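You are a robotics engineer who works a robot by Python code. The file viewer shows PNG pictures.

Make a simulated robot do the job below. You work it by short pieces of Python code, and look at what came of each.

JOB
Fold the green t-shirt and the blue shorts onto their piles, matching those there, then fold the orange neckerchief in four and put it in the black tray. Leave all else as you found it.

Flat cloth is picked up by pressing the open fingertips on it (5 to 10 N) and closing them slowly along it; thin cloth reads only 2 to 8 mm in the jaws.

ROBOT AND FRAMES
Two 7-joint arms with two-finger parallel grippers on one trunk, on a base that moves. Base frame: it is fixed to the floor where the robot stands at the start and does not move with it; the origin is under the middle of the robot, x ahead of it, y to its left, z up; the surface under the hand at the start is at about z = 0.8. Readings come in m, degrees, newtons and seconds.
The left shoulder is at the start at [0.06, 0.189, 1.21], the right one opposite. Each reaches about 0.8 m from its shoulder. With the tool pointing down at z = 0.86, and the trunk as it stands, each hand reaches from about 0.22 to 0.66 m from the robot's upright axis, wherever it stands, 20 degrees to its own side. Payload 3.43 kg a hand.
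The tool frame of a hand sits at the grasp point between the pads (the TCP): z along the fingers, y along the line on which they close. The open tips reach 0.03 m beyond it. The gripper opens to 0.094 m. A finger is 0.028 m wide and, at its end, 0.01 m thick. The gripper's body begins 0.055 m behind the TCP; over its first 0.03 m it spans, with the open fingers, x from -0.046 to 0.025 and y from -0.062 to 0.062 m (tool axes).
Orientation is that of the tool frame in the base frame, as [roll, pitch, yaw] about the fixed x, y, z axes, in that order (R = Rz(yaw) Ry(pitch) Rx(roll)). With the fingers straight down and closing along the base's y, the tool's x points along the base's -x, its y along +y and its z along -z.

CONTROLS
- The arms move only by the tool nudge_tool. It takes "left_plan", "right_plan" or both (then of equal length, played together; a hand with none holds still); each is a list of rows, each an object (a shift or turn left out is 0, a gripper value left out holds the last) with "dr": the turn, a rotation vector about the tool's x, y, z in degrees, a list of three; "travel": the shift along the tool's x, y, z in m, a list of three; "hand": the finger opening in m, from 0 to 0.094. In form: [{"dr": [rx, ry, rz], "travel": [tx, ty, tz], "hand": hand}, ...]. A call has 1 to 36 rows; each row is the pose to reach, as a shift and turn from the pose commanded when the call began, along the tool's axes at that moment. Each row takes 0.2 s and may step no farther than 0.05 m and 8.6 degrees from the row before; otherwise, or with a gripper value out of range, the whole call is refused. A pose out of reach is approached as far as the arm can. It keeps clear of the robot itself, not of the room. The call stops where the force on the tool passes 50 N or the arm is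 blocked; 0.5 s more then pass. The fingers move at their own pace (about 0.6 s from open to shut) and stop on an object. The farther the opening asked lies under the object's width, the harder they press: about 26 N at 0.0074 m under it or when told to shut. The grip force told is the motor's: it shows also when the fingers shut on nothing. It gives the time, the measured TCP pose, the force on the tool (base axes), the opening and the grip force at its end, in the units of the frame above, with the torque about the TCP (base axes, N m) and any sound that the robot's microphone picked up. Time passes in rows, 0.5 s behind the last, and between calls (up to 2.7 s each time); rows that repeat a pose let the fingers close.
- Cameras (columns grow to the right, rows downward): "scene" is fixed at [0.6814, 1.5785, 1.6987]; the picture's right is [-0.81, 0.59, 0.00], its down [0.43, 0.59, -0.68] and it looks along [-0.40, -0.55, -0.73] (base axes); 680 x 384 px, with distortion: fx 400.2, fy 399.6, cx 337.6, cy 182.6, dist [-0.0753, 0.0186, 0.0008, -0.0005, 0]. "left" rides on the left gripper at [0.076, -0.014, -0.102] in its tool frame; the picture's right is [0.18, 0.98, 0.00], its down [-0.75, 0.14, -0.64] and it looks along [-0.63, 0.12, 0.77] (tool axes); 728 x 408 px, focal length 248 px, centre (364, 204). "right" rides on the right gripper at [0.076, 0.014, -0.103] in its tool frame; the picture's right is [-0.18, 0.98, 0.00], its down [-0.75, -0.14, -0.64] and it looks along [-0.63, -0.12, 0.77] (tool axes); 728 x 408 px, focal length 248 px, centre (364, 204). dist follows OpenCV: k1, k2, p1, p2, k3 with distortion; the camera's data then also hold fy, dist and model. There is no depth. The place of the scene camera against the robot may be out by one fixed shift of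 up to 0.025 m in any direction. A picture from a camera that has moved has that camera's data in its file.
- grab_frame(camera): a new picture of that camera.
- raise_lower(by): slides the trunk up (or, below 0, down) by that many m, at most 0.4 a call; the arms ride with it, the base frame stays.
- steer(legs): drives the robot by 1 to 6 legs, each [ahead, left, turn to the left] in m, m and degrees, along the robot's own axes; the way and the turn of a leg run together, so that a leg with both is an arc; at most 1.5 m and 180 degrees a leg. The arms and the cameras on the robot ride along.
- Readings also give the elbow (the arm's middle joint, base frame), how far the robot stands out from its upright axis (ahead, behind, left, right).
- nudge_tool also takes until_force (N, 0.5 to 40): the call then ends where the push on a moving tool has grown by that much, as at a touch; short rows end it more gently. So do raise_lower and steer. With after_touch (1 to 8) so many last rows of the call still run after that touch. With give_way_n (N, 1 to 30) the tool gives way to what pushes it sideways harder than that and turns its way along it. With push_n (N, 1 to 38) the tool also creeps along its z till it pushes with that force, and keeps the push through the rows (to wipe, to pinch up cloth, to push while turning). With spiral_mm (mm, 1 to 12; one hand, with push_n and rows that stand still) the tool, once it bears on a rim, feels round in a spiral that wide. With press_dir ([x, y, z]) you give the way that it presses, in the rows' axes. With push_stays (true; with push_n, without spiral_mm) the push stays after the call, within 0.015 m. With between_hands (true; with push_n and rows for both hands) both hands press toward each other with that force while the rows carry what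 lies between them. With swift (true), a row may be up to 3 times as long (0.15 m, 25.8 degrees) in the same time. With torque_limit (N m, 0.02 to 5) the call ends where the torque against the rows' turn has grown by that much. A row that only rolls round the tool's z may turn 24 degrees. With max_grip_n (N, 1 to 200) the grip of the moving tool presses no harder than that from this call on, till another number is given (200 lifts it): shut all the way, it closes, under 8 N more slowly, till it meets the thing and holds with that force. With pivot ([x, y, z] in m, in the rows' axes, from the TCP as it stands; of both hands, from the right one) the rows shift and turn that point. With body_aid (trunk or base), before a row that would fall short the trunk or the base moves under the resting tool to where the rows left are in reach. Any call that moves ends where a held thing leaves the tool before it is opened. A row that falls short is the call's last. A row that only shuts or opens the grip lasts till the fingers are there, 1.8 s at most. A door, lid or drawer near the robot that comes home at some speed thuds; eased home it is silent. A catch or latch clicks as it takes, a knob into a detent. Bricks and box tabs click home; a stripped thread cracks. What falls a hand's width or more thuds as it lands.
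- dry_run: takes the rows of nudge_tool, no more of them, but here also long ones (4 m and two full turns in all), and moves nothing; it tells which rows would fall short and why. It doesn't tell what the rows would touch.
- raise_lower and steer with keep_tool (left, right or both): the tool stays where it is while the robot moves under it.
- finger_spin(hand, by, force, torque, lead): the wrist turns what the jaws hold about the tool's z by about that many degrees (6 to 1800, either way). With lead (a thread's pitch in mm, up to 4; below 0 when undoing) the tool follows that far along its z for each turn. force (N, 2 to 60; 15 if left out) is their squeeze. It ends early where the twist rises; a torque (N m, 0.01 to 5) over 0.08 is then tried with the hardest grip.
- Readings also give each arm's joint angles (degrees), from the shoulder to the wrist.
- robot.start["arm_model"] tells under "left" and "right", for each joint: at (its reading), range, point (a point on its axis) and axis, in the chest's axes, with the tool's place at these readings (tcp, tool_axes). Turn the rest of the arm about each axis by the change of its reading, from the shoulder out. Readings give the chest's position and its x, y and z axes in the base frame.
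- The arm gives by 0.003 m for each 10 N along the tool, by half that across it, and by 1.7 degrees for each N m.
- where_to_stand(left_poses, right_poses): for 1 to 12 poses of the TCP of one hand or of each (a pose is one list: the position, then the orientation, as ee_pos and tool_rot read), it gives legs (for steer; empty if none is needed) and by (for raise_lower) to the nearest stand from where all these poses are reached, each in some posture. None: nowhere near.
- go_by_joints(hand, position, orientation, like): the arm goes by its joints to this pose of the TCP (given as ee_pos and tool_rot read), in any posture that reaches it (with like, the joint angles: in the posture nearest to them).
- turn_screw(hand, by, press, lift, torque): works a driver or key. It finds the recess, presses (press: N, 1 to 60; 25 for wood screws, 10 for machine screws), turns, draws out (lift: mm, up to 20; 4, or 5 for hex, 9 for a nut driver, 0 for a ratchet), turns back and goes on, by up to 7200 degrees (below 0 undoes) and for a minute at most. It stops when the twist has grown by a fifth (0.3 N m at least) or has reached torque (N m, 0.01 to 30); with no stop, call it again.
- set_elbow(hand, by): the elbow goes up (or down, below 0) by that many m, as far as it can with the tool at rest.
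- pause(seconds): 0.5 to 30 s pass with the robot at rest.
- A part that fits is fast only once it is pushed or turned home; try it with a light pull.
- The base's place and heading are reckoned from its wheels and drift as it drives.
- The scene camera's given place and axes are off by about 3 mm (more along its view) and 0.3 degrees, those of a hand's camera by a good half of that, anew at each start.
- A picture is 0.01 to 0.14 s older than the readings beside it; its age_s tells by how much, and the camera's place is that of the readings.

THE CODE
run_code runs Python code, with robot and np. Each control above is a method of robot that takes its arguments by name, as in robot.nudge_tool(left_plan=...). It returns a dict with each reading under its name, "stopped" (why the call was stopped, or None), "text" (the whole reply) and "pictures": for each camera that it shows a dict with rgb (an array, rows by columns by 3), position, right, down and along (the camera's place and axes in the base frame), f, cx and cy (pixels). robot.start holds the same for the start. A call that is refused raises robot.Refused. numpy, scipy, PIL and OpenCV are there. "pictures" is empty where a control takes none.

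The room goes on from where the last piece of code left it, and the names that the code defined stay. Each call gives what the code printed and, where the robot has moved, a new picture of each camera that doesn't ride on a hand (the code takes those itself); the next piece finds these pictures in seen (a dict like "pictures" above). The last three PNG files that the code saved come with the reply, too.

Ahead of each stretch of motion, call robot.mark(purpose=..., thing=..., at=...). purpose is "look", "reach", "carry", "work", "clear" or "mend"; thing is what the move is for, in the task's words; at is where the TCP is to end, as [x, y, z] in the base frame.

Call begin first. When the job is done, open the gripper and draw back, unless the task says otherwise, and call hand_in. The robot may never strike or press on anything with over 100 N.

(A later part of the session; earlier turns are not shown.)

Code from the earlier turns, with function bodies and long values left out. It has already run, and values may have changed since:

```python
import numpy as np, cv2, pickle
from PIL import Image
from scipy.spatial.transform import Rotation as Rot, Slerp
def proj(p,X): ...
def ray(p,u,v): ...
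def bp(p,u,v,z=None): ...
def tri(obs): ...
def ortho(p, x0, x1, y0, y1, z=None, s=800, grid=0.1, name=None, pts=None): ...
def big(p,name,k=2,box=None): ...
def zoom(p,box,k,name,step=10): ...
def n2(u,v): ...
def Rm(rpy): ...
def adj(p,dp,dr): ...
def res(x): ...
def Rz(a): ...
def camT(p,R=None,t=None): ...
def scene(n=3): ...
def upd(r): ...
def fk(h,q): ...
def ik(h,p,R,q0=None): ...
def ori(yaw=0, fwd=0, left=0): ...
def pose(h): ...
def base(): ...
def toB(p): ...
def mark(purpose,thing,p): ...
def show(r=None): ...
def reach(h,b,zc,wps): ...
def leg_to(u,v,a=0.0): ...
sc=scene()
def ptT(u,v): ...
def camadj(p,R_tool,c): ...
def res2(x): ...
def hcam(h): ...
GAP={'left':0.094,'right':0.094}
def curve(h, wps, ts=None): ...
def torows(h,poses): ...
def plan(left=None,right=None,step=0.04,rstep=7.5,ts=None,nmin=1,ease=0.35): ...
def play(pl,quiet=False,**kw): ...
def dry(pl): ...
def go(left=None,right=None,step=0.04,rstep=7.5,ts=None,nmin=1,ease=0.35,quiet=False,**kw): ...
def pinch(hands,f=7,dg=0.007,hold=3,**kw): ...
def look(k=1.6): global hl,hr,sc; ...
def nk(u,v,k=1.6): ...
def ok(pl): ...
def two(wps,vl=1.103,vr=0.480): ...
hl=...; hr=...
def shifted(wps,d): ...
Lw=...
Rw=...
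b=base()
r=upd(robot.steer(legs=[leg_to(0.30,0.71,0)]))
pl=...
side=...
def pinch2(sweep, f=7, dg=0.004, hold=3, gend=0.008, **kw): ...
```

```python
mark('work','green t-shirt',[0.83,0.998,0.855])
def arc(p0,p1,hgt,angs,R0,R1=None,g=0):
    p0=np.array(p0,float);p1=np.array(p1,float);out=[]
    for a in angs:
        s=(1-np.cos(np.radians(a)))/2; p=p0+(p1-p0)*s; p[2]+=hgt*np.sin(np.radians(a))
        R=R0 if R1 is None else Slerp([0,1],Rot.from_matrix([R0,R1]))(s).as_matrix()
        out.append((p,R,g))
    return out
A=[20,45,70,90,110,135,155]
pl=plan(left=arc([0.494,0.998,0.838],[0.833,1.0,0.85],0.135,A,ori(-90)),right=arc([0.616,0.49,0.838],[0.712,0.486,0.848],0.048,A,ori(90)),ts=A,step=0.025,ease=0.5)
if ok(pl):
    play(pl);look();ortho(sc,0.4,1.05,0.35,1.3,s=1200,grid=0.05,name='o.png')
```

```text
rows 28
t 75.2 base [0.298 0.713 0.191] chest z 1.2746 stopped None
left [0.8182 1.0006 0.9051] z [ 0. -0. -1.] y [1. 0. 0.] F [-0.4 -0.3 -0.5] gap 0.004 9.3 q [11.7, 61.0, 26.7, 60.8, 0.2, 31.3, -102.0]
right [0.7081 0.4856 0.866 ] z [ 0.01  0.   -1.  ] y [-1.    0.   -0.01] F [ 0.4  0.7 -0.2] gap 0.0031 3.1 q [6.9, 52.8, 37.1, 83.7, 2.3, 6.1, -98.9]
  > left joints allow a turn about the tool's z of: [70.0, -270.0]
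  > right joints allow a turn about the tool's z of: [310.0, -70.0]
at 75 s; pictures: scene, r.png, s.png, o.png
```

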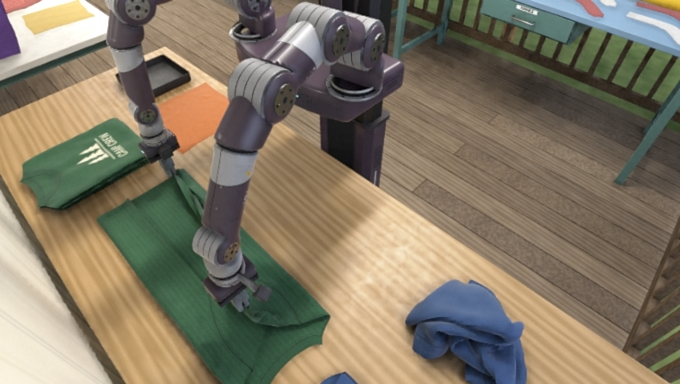

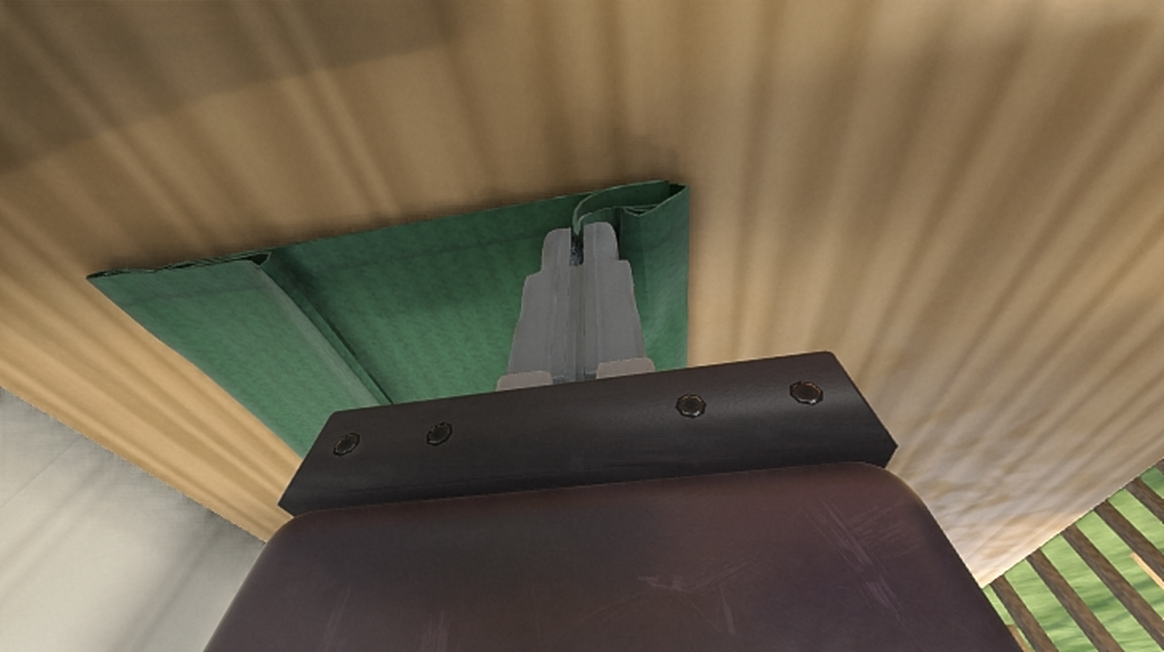

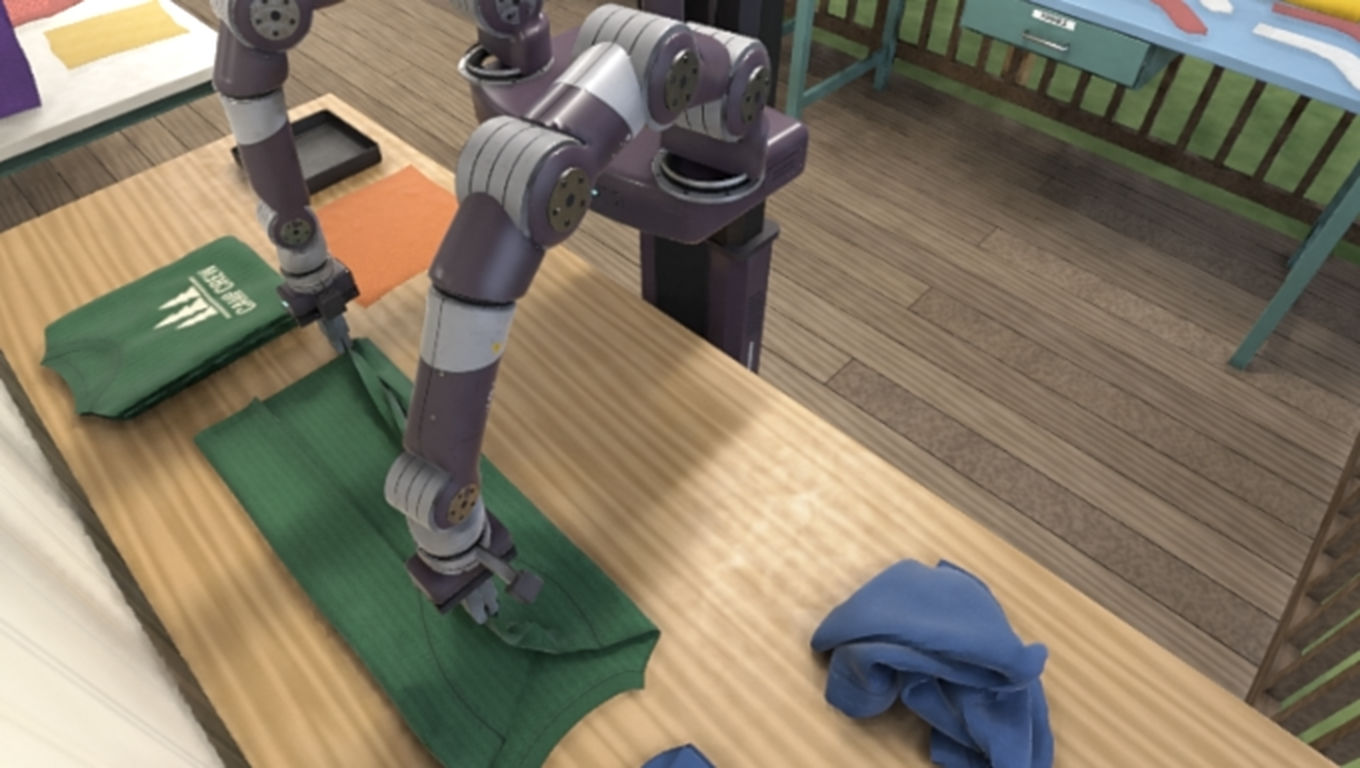

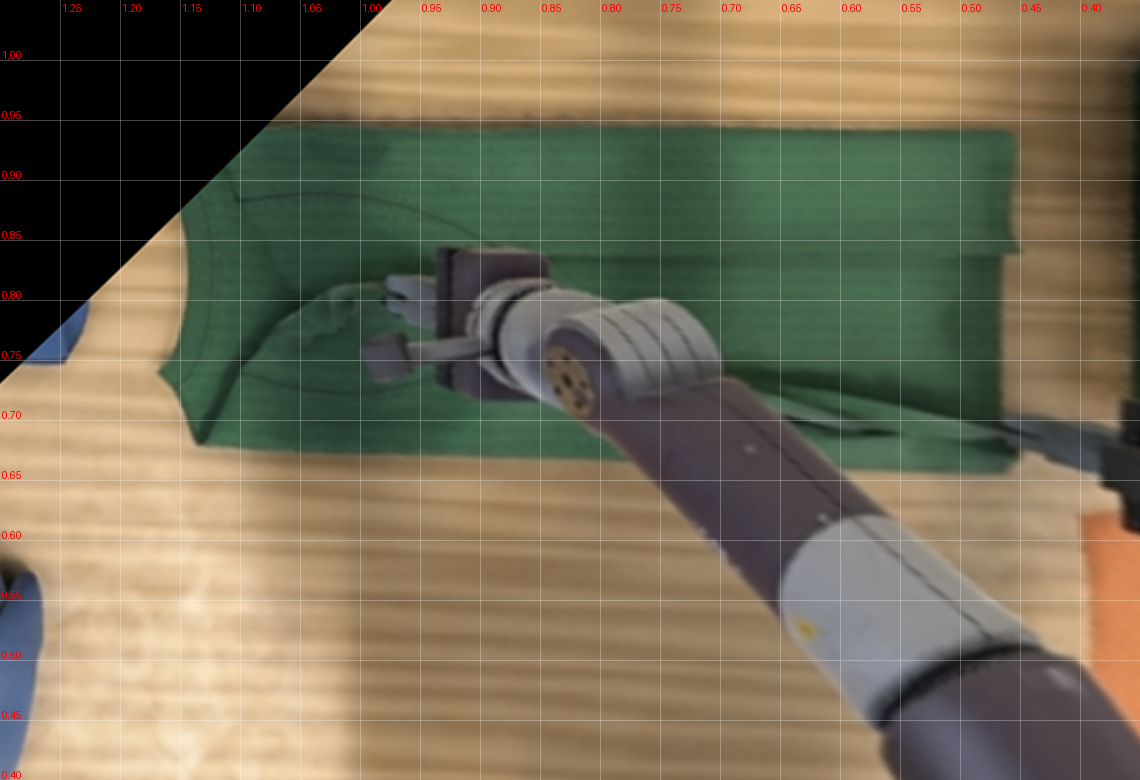

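```python
big(hr,'r.png',8,(320,95,460,235));big(hl,'l.png',2)
```

```text
at 75 s; pictures: r.png, l.png
```

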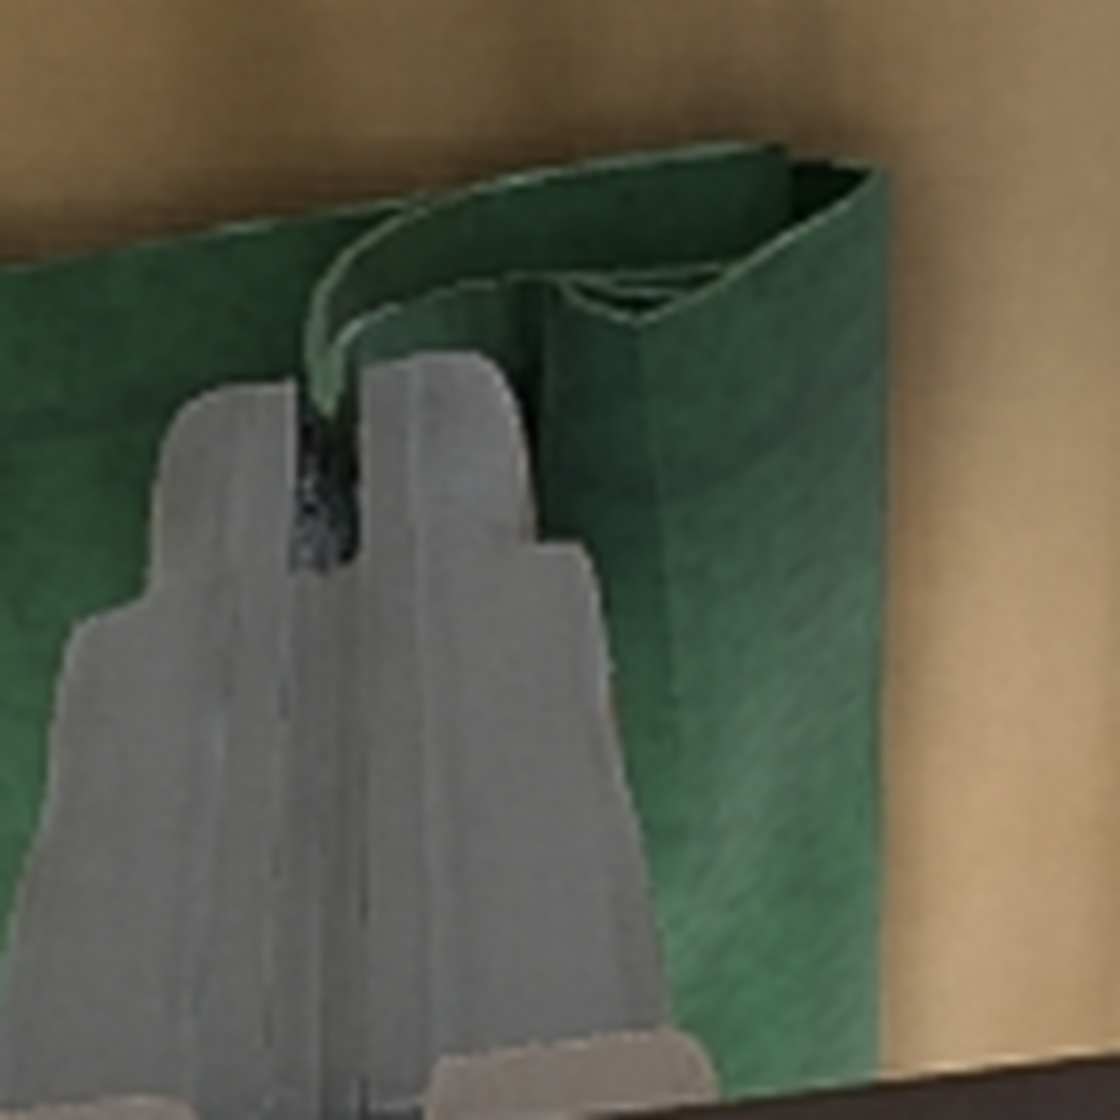

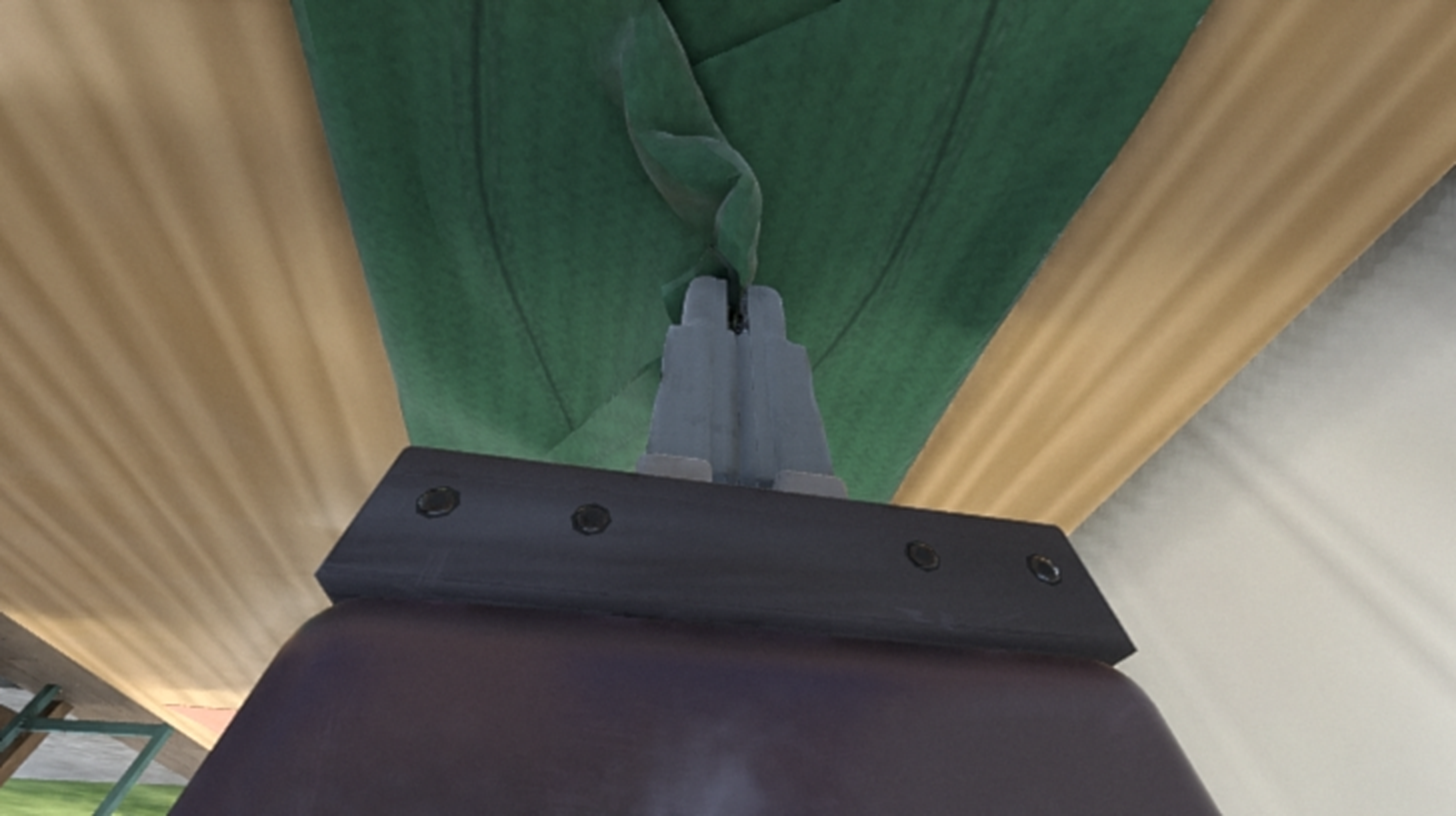

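```python
pl=plan(left=[([0.838,1.0,0.853],ori(-90),0),([0.846,1.0,0.850],ori(-90),0.022),([0.895,1.0,0.850],ori(-90,6),0.03),([0.905,1.0,0.88],ori(-90,8),0.04),([0.88,0.96,0.95],ori(-90,4),0.05)],
        right=[([0.728,0.486,0.847],ori(90),0),([0.733,0.486,0.844],ori(90),0.022),([0.778,0.486,0.843],ori(90),0.03),([0.785,0.486,0.875],ori(90),0.04),([0.75,0.49,0.95],ori(90),0.05)],ts=[4,7,12,14,17],step=0.04,ease=0,nmin=17)
if ok(pl):
    play(pl);look();ortho(sc,0.4,1.05,0.35,1.3,s=1200,grid=0.05,name='o.png')
```

```text
rows 17
t 80.0 base [0.298 0.713 0.191] chest z 1.2749 stopped None
left [0.8795 0.9604 0.9512] z [ 0.07 -0.   -1.  ] y [ 1.   -0.01  0.07] F [-0.2 -0.4  0.1] gap 0.0497 0.1 q [6.2, 62.1, 20.9, 54.9, 0.8, 38.0, -97.3]
right [0.751  0.4903 0.9495] z [-0. -0. -1.] y [-1.   -0.01  0.  ] F [-0.1  0.2 -0.2] gap 0.0502 0.0 q [5.3, 43.2, 31.4, 86.1, -0.7, 19.4, -94.7]
  > left joints allow a turn about the tool's z of: [70.0, -260.0]
  > right joints allow a turn about the tool's z of: [260.0, -70.0]
at 80 s; pictures: scene, r.png, s.png, o.png
```

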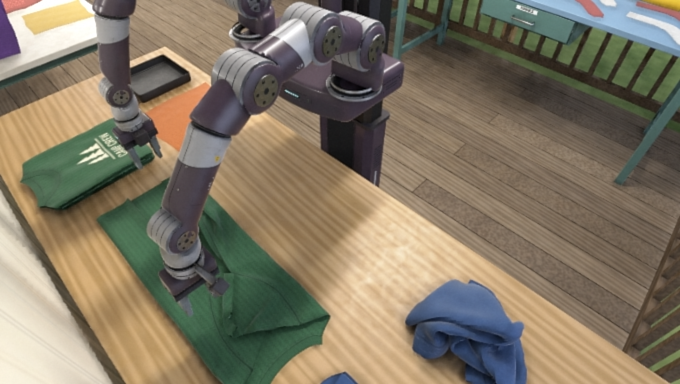

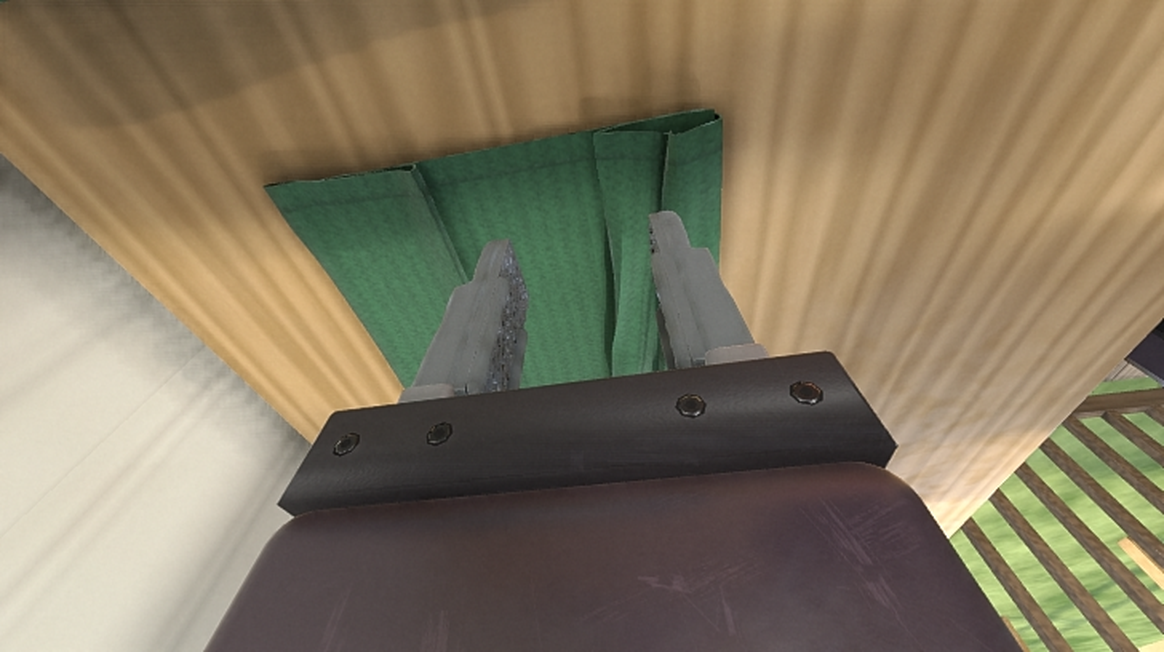

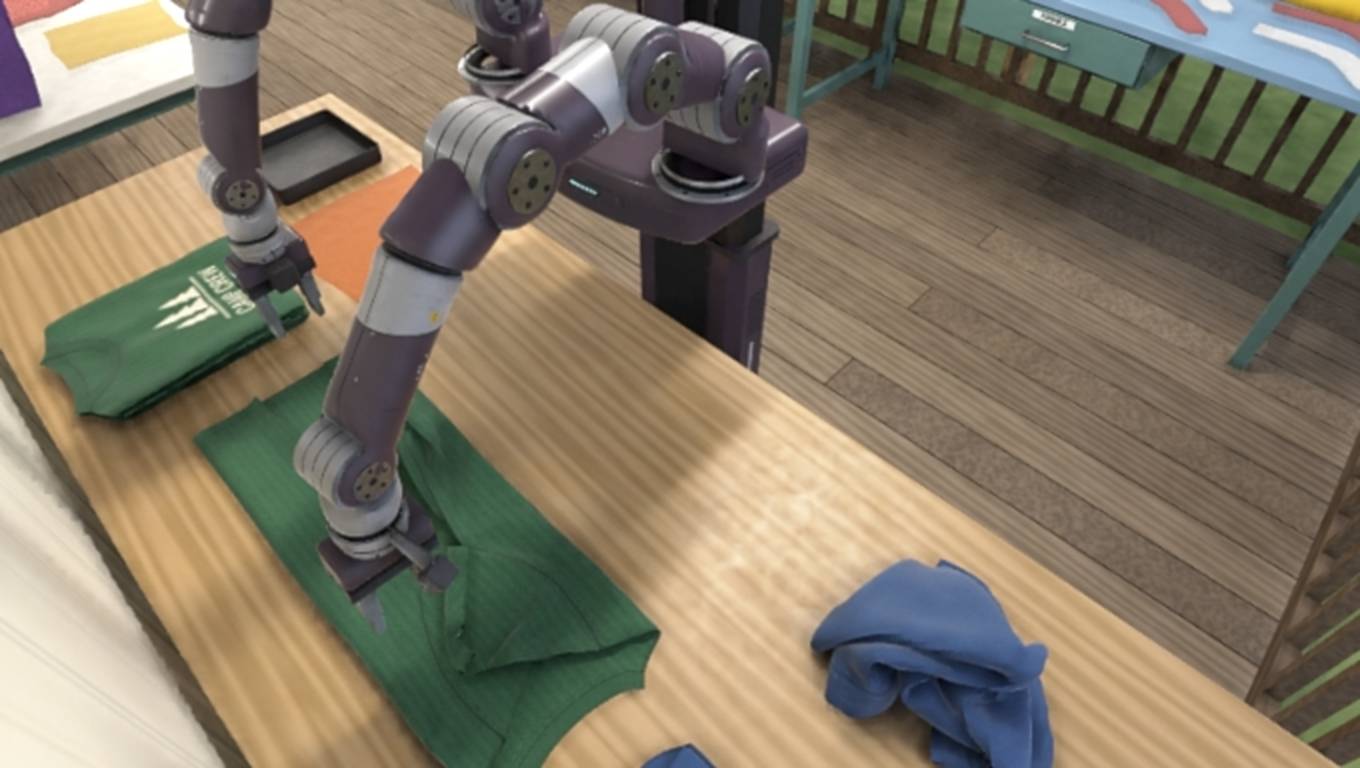

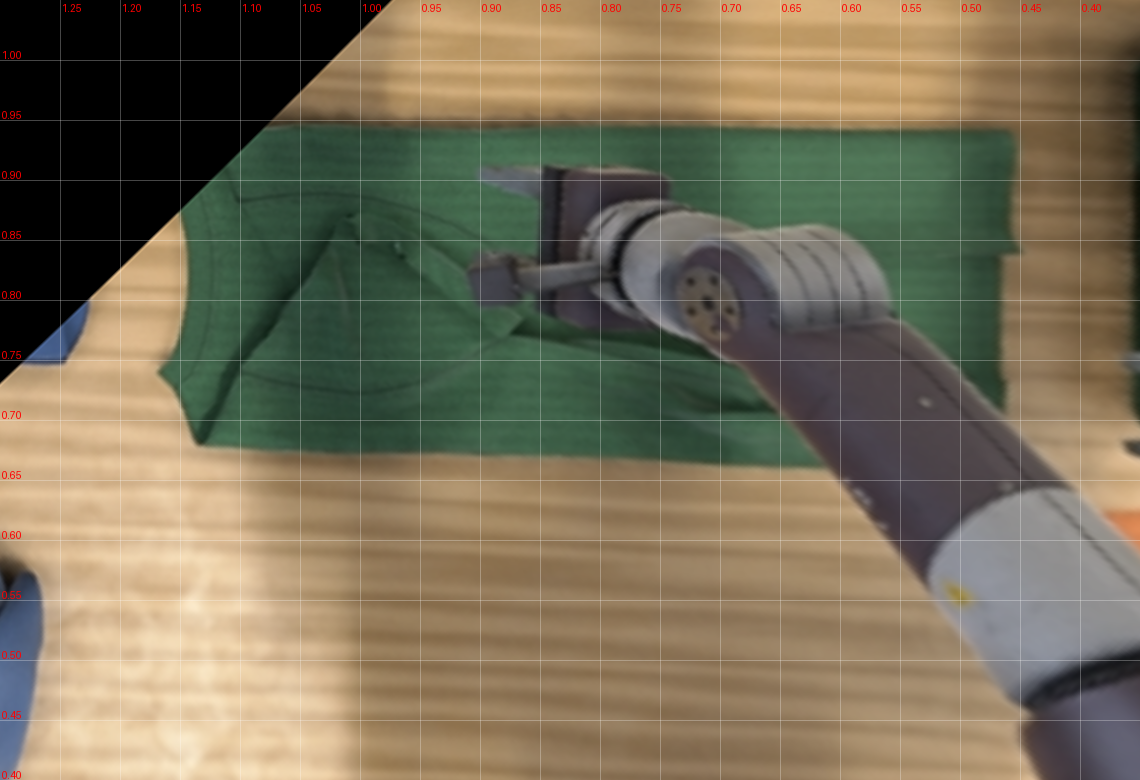

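```python
def emu(wps,bq,dz=0):
    b=base(); Rq=Rz(np.radians(b[2]-bq[2]))
    return [(Rq@(np.array(w[0])-[bq[0],bq[1],dz])+[b[0],b[1],0],Rq@w[1])+tuple(w[2:]) for w in wps]
def dtxt(pl):
    n=len(next(iter(pl.values()))); k=int(np.ceil(n/36)); idx=sorted(set(list(range(k-1,n,k))+[n-1]))[-36:]
    t=robot.dry_run(**{h+'_plan':torows(h,[o[i] for i in idx]) for h,o in pl.items()})['text']
    return '%d rows: '%len(idx)+' | '.join(l.split('; short')[0]+(' short'+l.split('; short')[1][:28] if '; short' in l else '') for l in t.split('\n'))
vh=0.50
for dv in(-0.12,-0.06,0,0.06,0.12):
    bq=(0.325,vh-dv,0)
    Lw=[([0.905,vh,0.95],ori(0,0)),([0.905,vh,0.838],ori(0,0))];Rw=[([0.695,vh,0.95],ori(0)),([0.695,vh,0.838],ori(0))]
    print('A',dv,dtxt(plan(left=emu(Lw,bq),right=emu(Rw,bq),ts=[3,4])))
big(hl,'l.png',1.6)
```

```text
A -0.12 22 rows: left hand would fall short: row 10, 11, 12, 13, 14, 15, 16, 17, 18, 19, 20, 21, 22 (row 10: joint 6 at its end (1 is at the shoulder) short by 0.009 m and 2.0 degrees;
A -0.06 22 rows: left hand would fall short: row 12, 13, 14, 15, 16, 17, 18, 19, 20, 21, 22 (row 12: joint 6 at its end (1 is at the shoulder) short by 0.005 m and 2.0 degrees;
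A 0 22 rows: left hand would fall short: row 21, 22 (row 21: joint 6 at its end (1 is at the shoulder) short by 0.01 m and 0.0 degrees; 
A 0.06 22 rows: left hand would fall short: row 18, 19, 20, 21, 22 (row 18: the arm would meet the other arm short by 0.016 m and 0.0 degrees;
A 0.12 22 rows: every row is in reach
at 80 s; pictures: scene, l.png
```

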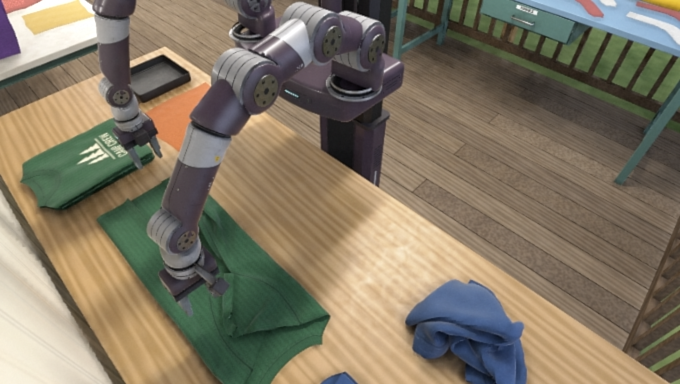

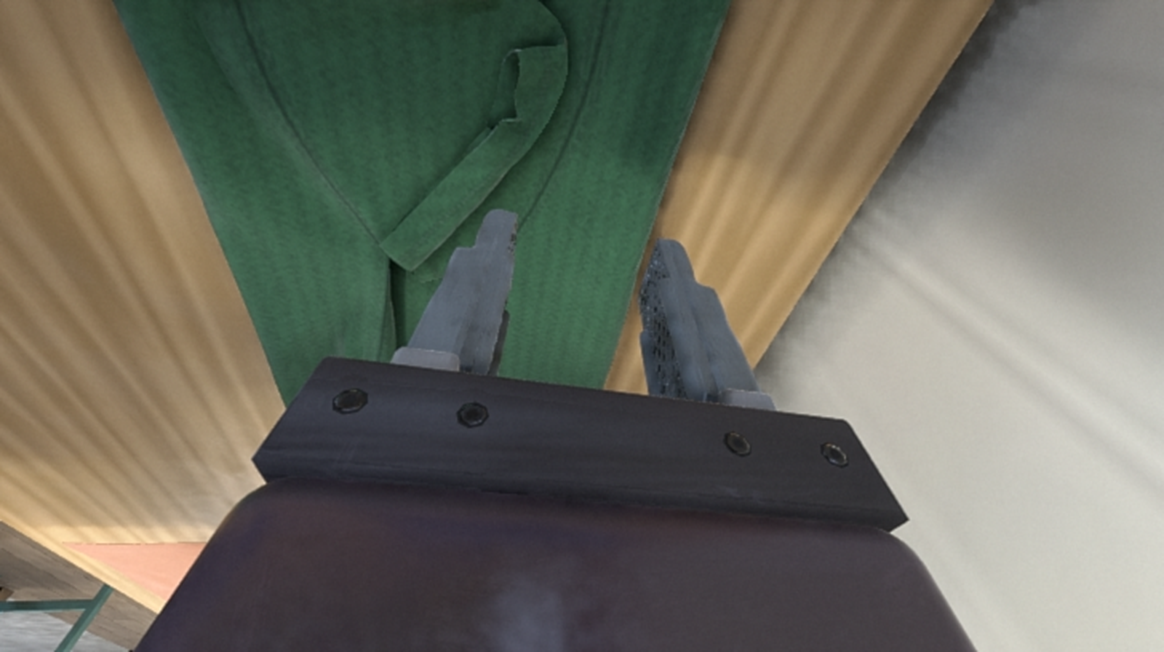

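```python
def segd(a,b,c,d):
    t=np.linspace(0,1,15)[:,None]; A=a+(b-a)*t; C=c+(d-c)*t
    return np.min(np.linalg.norm(A[:,None]-C[None],axis=-1))
def armpts(h,q):
    p,R,pts=fk(h,q); return [pts[1],pts[2],pts[3],pts[4],pts[5],p-R[:,2]*0.06]
def clear(ql,qr):
    a=armpts('left',ql);b=armpts('right',qr)
    return min(segd(a[i],a[i+1],b[j],b[j+1]) for i in range(5) for j in range(5))
def both(pl_,Rl,pr_,Rr,bq,zc):
    Rb=Rz(np.radians(bq[2]));o=np.array([bq[0],bq[1],zc])
    ql,e1,_=ik('left',Rb.T@(np.array(pl_)-o),Rb.T@Rl,[0,60,20,60,0,35,0]);qr,e2,_=ik('right',Rb.T@(np.array(pr_)-o),Rb.T@Rr,[0,60,20,60,0,35,0])
    return 'errL %.0f errR %.0f clear %.3f'%(e1,e2,clear(ql,qr)),np.round(ql),np.round(qr)
for zc in(1.275,1.33):
  for dv in(-0.27,-0.23,-0.19,-0.15,-0.11,-0.07):
    for z,t in((0.84,3),(1.0,15)):
        print(zc,dv,z,*both([0.695,dv,z],ori(0,t*0.5),[0.91,dv,z],ori(0,t),(0.325,0,0),zc))
```

```text
1.275 -0.27 0.84 errL 2 errR 0 clear 0.127 [-56. 109. -12.  27.  -1.  54.  57.] [ 9. 90.  9. 38.  1. 40. -9.]
1.275 -0.27 1.0 errL 0 errR 0 clear 0.100 [-58.  64.  14.  50.  -8.  48.  64.] [ 10.  50.  24.  67.   6.  24. -15.]
1.275 -0.23 0.84 errL 0 errR 0 clear 0.103 [-54.  88.  10.  39.  -2.  41.  55.] [ 4. 88. 11. 40.  0. 39. -5.]
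1.275 -0.23 1.0 errL 0 errR 0 clear 0.097 [-56.  55.  21.  60.  -9.  40.  63.] [ 5. 49. 25. 69.  3. 23. -7.]
1.275 -0.19 0.84 errL 0 errR 0 clear 0.092 [-51.  78.  19.  49.  -2.  32.  53.] [-0. 87. 11. 40. -0. 38.  0.]
1.275 -0.19 1.0 errL 0 errR 0 clear 0.098 [-53.  47.  26.  69. -11.  34.  62.] [-0. 49. 25. 69. -0. 22.  0.]
1.275 -0.15 0.84 errL 0 errR 0 clear 0.086 [-48.  72.  25.  57.  -2.  25.  50.] [-4. 88. 11. 40. -0. 39.  5.]
1.275 -0.15 1.0 errL 0 errR 0 clear 0.100 [-50.  41.  31.  75. -12.  28.  60.] [-5. 49. 25. 69. -3. 23.  8.]
1.275 -0.11 0.84 errL 0 errR 0 clear 0.083 [-44.  66.  30.  63.  -3.  19.  47.] [-9. 90.  9. 38. -1. 41.  9.]
1.275 -0.11 1.0 errL 0 errR 0 clear 0.103 [-46.  35.  36.  81. -13.  24.  58.] [-10.  50.  24.  67.  -6.  24.  15.]
1.275 -0.07 0.84 errL 0 errR 0 clear 0.082 [-40.  62.  35.  67.  -4.  14.  44.] [-13.  93.   6.  34.  -1.  43.  14.]
1.275 -0.07 1.0 errL 0 errR 0 clear 0.107 [-42.  29.  41.  85. -15.  20.  56.] [-14.  51.  24.  64.  -8.  26.  21.]
1.33 -0.27 0.84 errL 13 errR 0 clear 0.092 [-56. 118. -12.  20.  -1.  49.  57.] [  9. 118. -12.  20.   0.  51.  -9.]
1.33 -0.27 1.0 errL 0 errR 0 clear 0.111 [-58.  72.  13.  45.  -9.  45.  64.] [ 10.  58.  25.  62.   7.  20. -16.]
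1.33 -0.23 0.84 errL 0 errR 0 clear 0.101 [-54. 110.  -3.  25.  -2.  48.  55.] [  4. 110.  -3.  25.   0.  45.  -5.]
1.33 -0.23 1.0 errL 0 errR 0 clear 0.102 [-56.  63.  21.  55. -10.  37.  64.] [ 5. 57. 26. 64.  4. 19. -8.]
1.33 -0.19 0.84 errL 0 errR 0 clear 0.084 [-51.  93.  13.  39.  -2.  34.  53.] [ -0. 108.  -2.  26.  -0.  44.   0.]
1.33 -0.19 1.0 errL 0 errR 0 clear 0.099 [-53.  55.  28.  63. -12.  30.  63.] [-0. 57. 26. 64. -0. 19.  0.]
1.33 -0.15 0.84 errL 0 errR 0 clear 0.076 [-48.  84.  21.  48.  -2.  26.  50.] [ -4. 110.  -3.  25.  -0.  45.   5.]
1.33 -0.15 1.0 errL 0 errR 0 clear 0.099 [-50.  48.  34.  69. -14.  25.  62.] [-5. 57. 26. 64. -4. 19.  9.]
1.33 -0.11 0.84 errL 0 errR 0 clear 0.068 [-44.  78.  27.  54.  -3.  19.  47.] [ -9. 118. -12.  20.  -1.  51.   9.]
1.33 -0.11 1.0 errL 0 errR 0 clear 0.101 [-46.  41.  41.  72. -16.  20.  61.] [-10.  58.  25.  62.  -7.  20.  16.]
1.33 -0.07 0.84 errL 0 errR 4 clear 0.073 [-40.  74.  33.  58.  -4.  14.  44.] [-13. 119. -12.  20.  -1.  50.  14.]
1.33 -0.07 1.0 errL 0 errR 0 clear 0.104 [-42.  35.  49.  74. -18.  17.  59.] [-14.  59.  25.  59. -10.  23.  23.]
at 80 s; pictures: none, as the robot has not moved
```

```python
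col=np.array([[-0.07,0.095],[-0.11,0.135],[-0.07,-0.095],[-0.11,-0.135]])
for hd in(-20,-28):
  ub=0.29-0.03-max((Rz(np.radians(hd))[:2,:2]@col.T)[0]); print('heading',hd,'base u',round(ub,3))
  for dv in(-0.10,-0.05,0,0.05,0.1,0.15):
    for z,t in((0.84,0),(1.01,12)):
        print(dv,z,*both([0.915,dv,z],ori(0,t),[0.695,dv,z],ori(0,t),(ub,0,hd),1.26))
```

```text
heading -20 base u 0.293
-0.1 0.84 errL 5 errR 0 clear 0.124 [ -7. 107. -12.  29.   0.  54.  27.] [-34.  63.  30.  67.  -0.  20.  14.]
-0.1 1.01 errL 0 errR 0 clear 0.147 [-9. 57. 17. 56. -9. 40. 35.] [-35.  28.  37.  89. -12.  15.  27.]
-0.05 0.84 errL 0 errR 0 clear 0.119 [-2. 96.  2. 31.  0. 51. 22.] [-40.  66.  28.  64.  -0.  23.  20.]
-0.05 1.01 errL 0 errR 0 clear 0.143 [-4. 52. 20. 62. -8. 35. 31.] [-42.  30.  37.  85. -15.  18.  35.]
0 0.84 errL 0 errR 0 clear 0.121 [ 3. 88.  9. 39.  0. 44. 17.] [-46.  69.  25.  59.  -0.  27.  26.]
0 1.01 errL 0 errR 0 clear 0.135 [ 1. 48. 23. 68. -7. 31. 25.] [-48.  33.  35.  80. -15.  22.  42.]
0.05 0.84 errL 0 errR 0 clear 0.124 [ 8. 83. 13. 44.  0. 40. 12.] [-51.  74.  20.  53.  -0.  32.  31.]
0.05 1.01 errL 0 errR 0 clear 0.125 [ 7. 45. 24. 71. -6. 28. 18.] [-54.  38.  31.  75. -15.  27.  47.]
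0.1 0.84 errL 0 errR 0 clear 0.130 [14. 81. 15. 46.  0. 38.  6.] [-56.  82.  14.  45.   0.  39.  36.]
0.1 1.01 errL 0 errR 0 clear 0.115 [13. 43. 25. 74. -3. 26. 10.] [-59.  44.  27.  68. -14.  32.  51.]
0.15 0.84 errL 0 errR 0 clear 0.147 [19. 80. 16. 47.  0. 37.  1.] [-60.  94.   3.  33.   0.  50.  40.]
0.15 1.01 errL 0 errR 0 clear 0.105 [19. 43. 25. 75. -0. 25.  1.] [-63.  52.  21.  60. -13.  39.  53.]
heading -28 base u 0.277
-0.1 0.84 errL 1 errR 0 clear 0.130 [  2. 105. -12.  32.   0.  54.  25.] [-40.  71.  23.  57.  -0.  28.  12.]
-0.1 1.01 errL 0 errR 0 clear 0.152 [ 0. 54. 19. 60. -9. 37. 34.] [-41.  36.  30.  82.  -8.  20.  20.]
-0.05 0.84 errL 0 errR 0 clear 0.134 [ 7. 90.  7. 36.  0. 46. 21.] [-46.  74.  21.  54.  -0.  31.  18.]
-0.05 1.01 errL 0 errR 0 clear 0.145 [ 6. 49. 22. 66. -8. 33. 29.] [-47.  38.  30.  79. -10.  23.  28.]
0 0.84 errL 0 errR 0 clear 0.138 [13. 84. 12. 43.  0. 41. 15.] [-51.  78.  17.  49.  -0.  36.  23.]
0 1.01 errL 0 errR 0 clear 0.135 [11. 46. 24. 70. -7. 29. 23.] [-53.  41.  28.  74. -11.  27.  35.]
0.05 0.84 errL 0 errR 0 clear 0.143 [18. 81. 15. 46.  0. 38. 10.] [-56.  84.  12.  42.   0.  41.  28.]
0.05 1.01 errL 0 errR 0 clear 0.124 [17. 43. 25. 73. -5. 26. 15.] [-59.  46.  25.  68. -12.  32.  40.]
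0.1 0.84 errL 0 errR 0 clear 0.160 [24. 79. 17. 48.  0. 36.  4.] [-61.  96.   2.  31.   0.  51.  33.]
0.1 1.01 errL 0 errR 0 clear 0.113 [23. 42. 25. 75. -2. 25.  7.] [-64.  52.  20.  61. -12.  37.  44.]
0.15 0.84 errL 0 errR 7 clear 0.169 [29. 79. 17. 48.  0. 36. -1.] [-65. 108. -12.  28.   0.  54.  37.]
0.15 1.01 errL 0 errR 0 clear 0.099 [30. 42. 26. 76.  1. 25. -2.] [-68.  61.  15.  51. -11.  45.  47.]
at 80 s; pictures: none, as the robot has not moved
```

```python
mark('reach','green t-shirt',[0.912,0.485,0.84])
r=upd(robot.steer(legs=[leg_to(0.283,0.51,-24)]));show(r)
pl=plan(left=[([0.91,0.483,0.91],ori(-10,2,5),0.055),([0.91,0.483,0.862],ori(0,2,6),0.055)],right=[([0.685,0.46,0.915],ori(8,0,5),0.055),([0.688,0.487,0.862],ori(0,0,6),0.055)],ts=[0.8,1],step=0.04,rstep=8.3,ease=0.2)
print(dtxt(pl))
```

```text
t 82.1 base [  0.275   0.514 -24.509] chest z 1.2748 stopped None
left [0.9101 0.4885 0.9514] z [ 0.06 -0.03 -1.  ] y [ 0.9  -0.42  0.07] F [-0.2 -0.2  0.2] gap 0.0497 0.1 q [6.2, 62.2, 20.8, 54.8, 0.8, 38.0, -97.2]
right [0.5962 0.1163 0.9491] z [-0.  0. -1.] y [-0.91  0.41  0.01] F [ 0.3 -0.1 -0.1] gap 0.0502 0.0 q [5.4, 43.2, 31.3, 86.1, 0.0, 19.5, -95.4]
19 rows: every row is in reach
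at 82 s; pictures: scene
```

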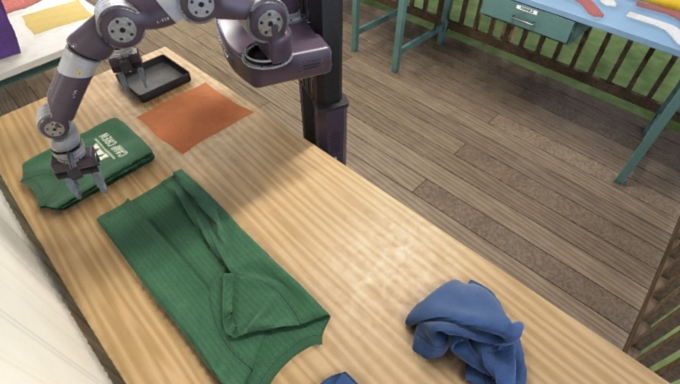

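```python
look(); pile_l,pile_r,sc_strip=hl,hr,sc
side([big(hl,'l.png',1.3),big(hr,'r.png',1.3)],'pp.png')
play(pl);hl=hcam('left');hr=hcam('right')
side([big(hl,'l.png',1.3),big(hr,'r.png',1.3)],'qq.png')
side([ortho(hl,0.75,1.05,0.36,0.62,z=0.807,s=2200,grid=0.02),ortho(hr,0.58,0.88,0.36,0.62,z=0.807,s=2200,grid=0.02),ortho(sc_strip,0.64,0.97,0.40,0.62,z=0.807,s=2000,grid=0.02)],'o.png')
import os
for n in('pp.png','qq.png','o.png'): Image.open(n).save('z'+n)
```

```text
rows 19
t 87.3 base [  0.275   0.514 -24.509] chest z 1.2748 stopped None
left [0.9114 0.4842 0.8613] z [ 0.03  0.1  -0.99] y [-0.    0.99  0.1 ] F [-0.2  0.5  0.4] gap 0.0557 0.0 q [2.9, 85.0, 13.4, 35.9, -8.6, 46.3, 27.8]
right [0.6888 0.4883 0.8612] z [-0.   0.1 -1. ] y [-0.   1.   0.1] F [0.2 0.3 0. ] gap 0.0532 0.0 q [-44.1, 69.5, 21.3, 62.9, 12.7, 24.8, 7.9]
  > left joints allow a turn about the tool's z of: [200.0, -140.0]
  > right joints allow a turn about the tool's z of: [160.0, -180.0]
at 87 s; pictures: scene, zpp.png, zqq.png, zo.png
```

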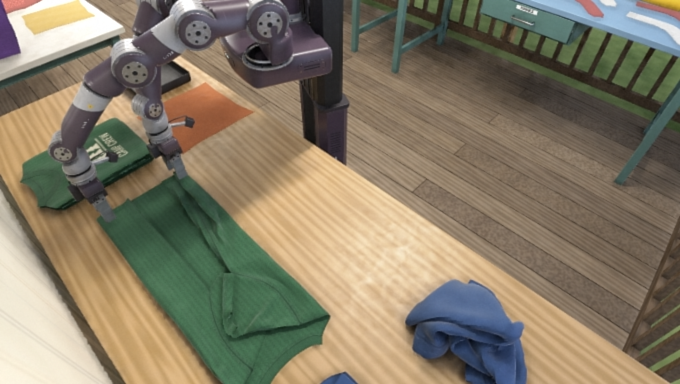

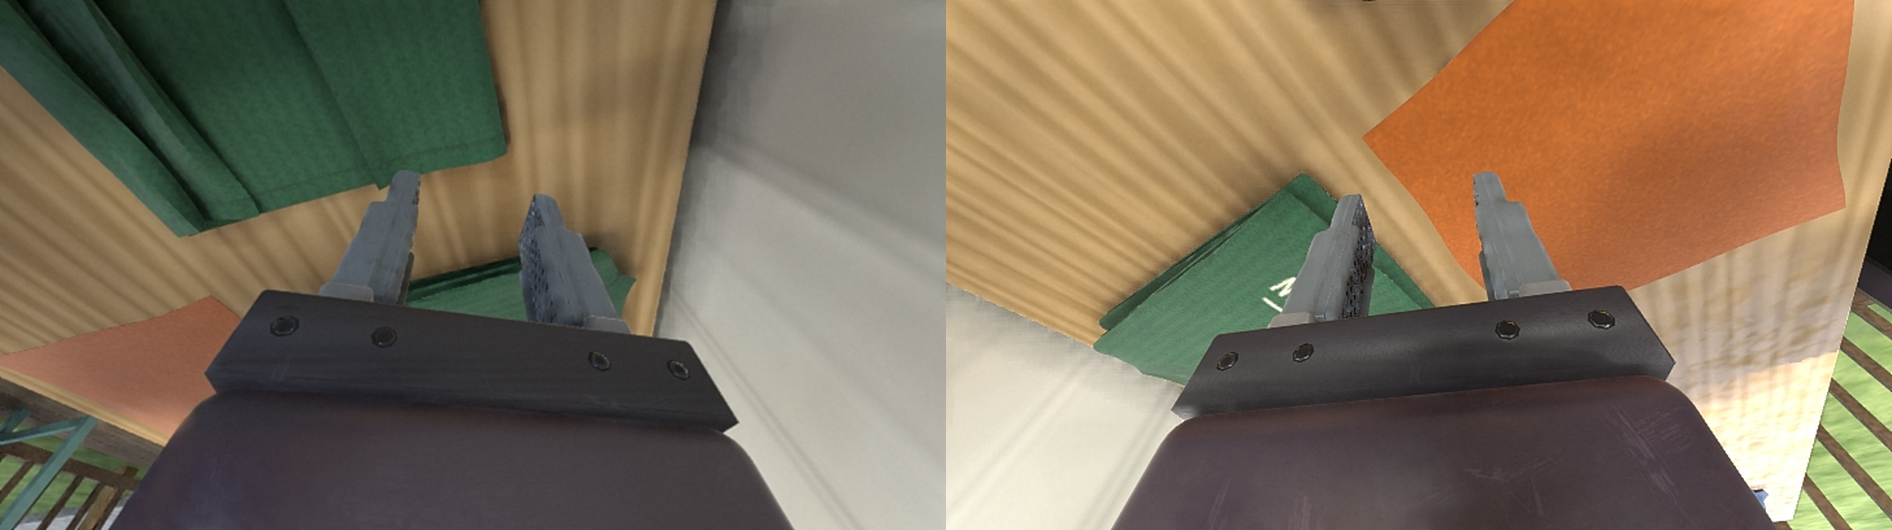

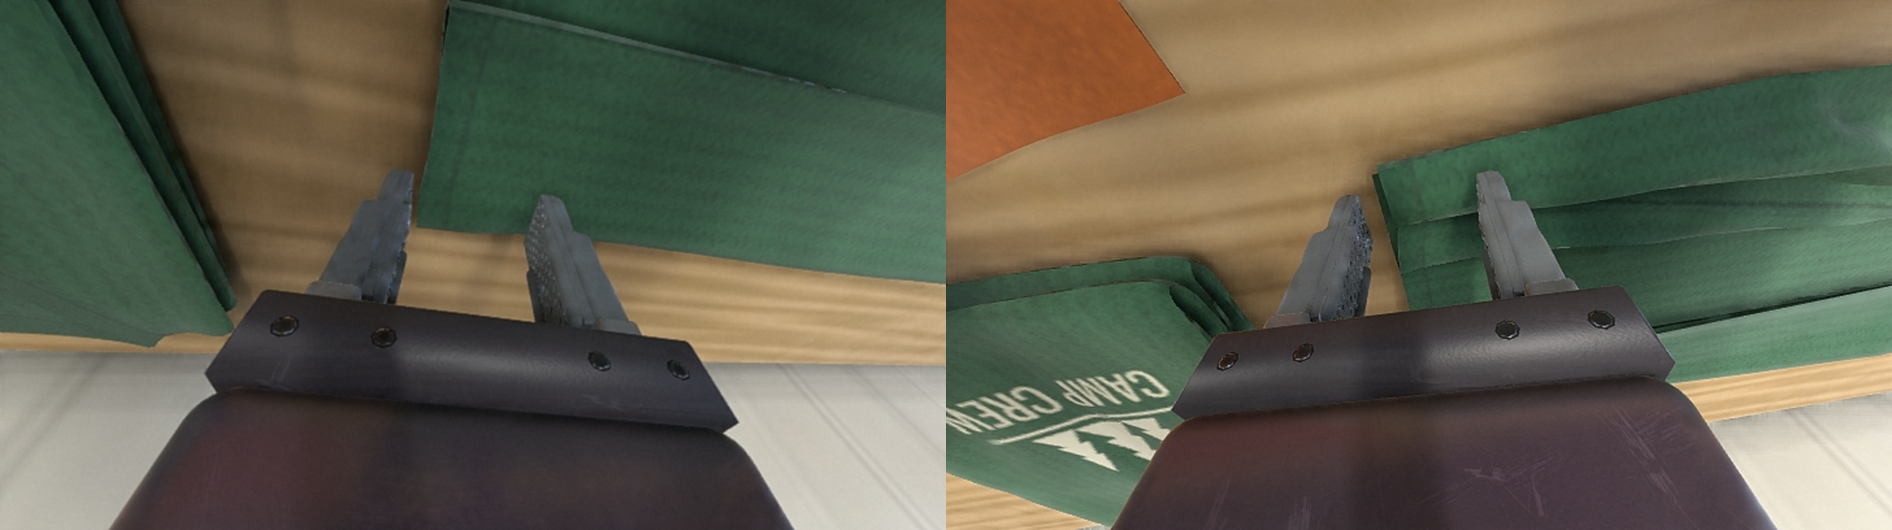

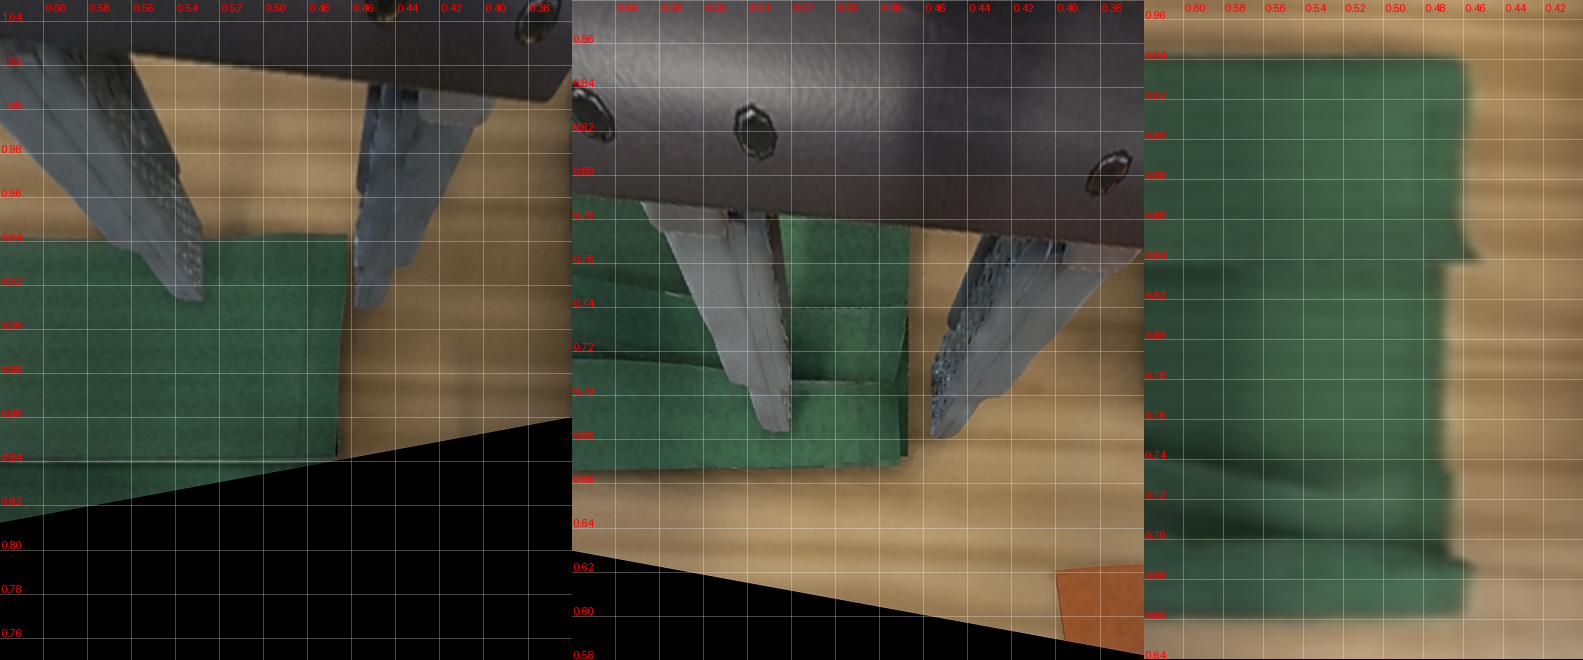

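```python
def edge_rows(h,sgn,oris,gend=0.010,dg=0.003,hold=4):
    # sgn: +1 if the finger on tool +y is the one that stays put; oris(g)->R
    p,R=pose(h); g0=GAP[h]; X=p+R@[0,sgn*g0/2,0.03]; out=[(p,R,g0)]*hold
    n=int(np.ceil((g0-gend-0.003)/dg/1.05))
    for g in np.linspace(g0,gend+0.003,n+1)[1:]:
        Rg=oris(g); out.append((X-Rg@[0,sgn*g/2,0.03],Rg,g))
    Rg=oris(gend); out+=[(X-Rg@[0,sgn*gend/2,0.03],Rg,0)]*3
    return out
go(left=[([0.911,0.4835,0.839],ori(0,2,6))],right=[([0.69,0.485,0.840],ori(0,0,6))],step=0.007,ease=0.4)
tl=lambda g: min(13,np.degrees(np.arcsin(0.0068/(g+0.01))))
pl={'left':edge_rows('left',1,lambda g:ori(0,2,tl(g))),'right':edge_rows('right',1,lambda g:ori(0,0,tl(g)))}
if ok(pl):
    play(pl,push_n=9);look()
```

```text
rows 4
t 88.5 base [  0.275   0.514 -24.509] chest z 1.2748 stopped None
left [0.9105 0.4835 0.8391] z [ 0.03  0.1  -0.99] y [-0.    0.99  0.1 ] F [ 0.2  0.6 -0.2] gap 0.0557 0.0 q [2.7, 91.2, 10.6, 31.6, -8.5, 47.2, 27.7]
right [0.6899 0.4851 0.8407] z [-0.    0.11 -0.99] y [-0.    0.99  0.11] F [-0.   0.4  0.1] gap 0.0532 0.0 q [-43.3, 73.4, 20.9, 59.6, 14.5, 24.7, 5.4]
  > left joints allow a turn about the tool's z of: [200.0, -140.0]
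  > right joints allow a turn about the tool's z of: [160.0, -180.0]
rows 21
t 93.2 base [  0.275   0.514 -24.509] chest z 1.2749 stopped None
left [0.911  0.5026 0.836 ] z [ 0.04  0.23 -0.97] y [-0.01  0.97  0.23] F [-0.9 -1.5  8.8] gap 0.0079 11.6 q [2.1, 96.0, 7.2, 28.1, -16.6, 52.9, 33.3]
right [0.6911 0.5042 0.838 ] z [ 0.01  0.23 -0.97] y [0.   0.97 0.23] F [-0.1 -1.8  8.3] gap 0.0075 13.7 q [-42.8, 73.7, 23.7, 56.0, 30.2, 25.0, -8.9]
  > left joints allow a turn about the tool's z of: [200.0, -140.0]
  > right joints allow a turn about the tool's z of: [180.0, -170.0]
at 93 s; pictures: scene, l.png, r.png, s.png
```

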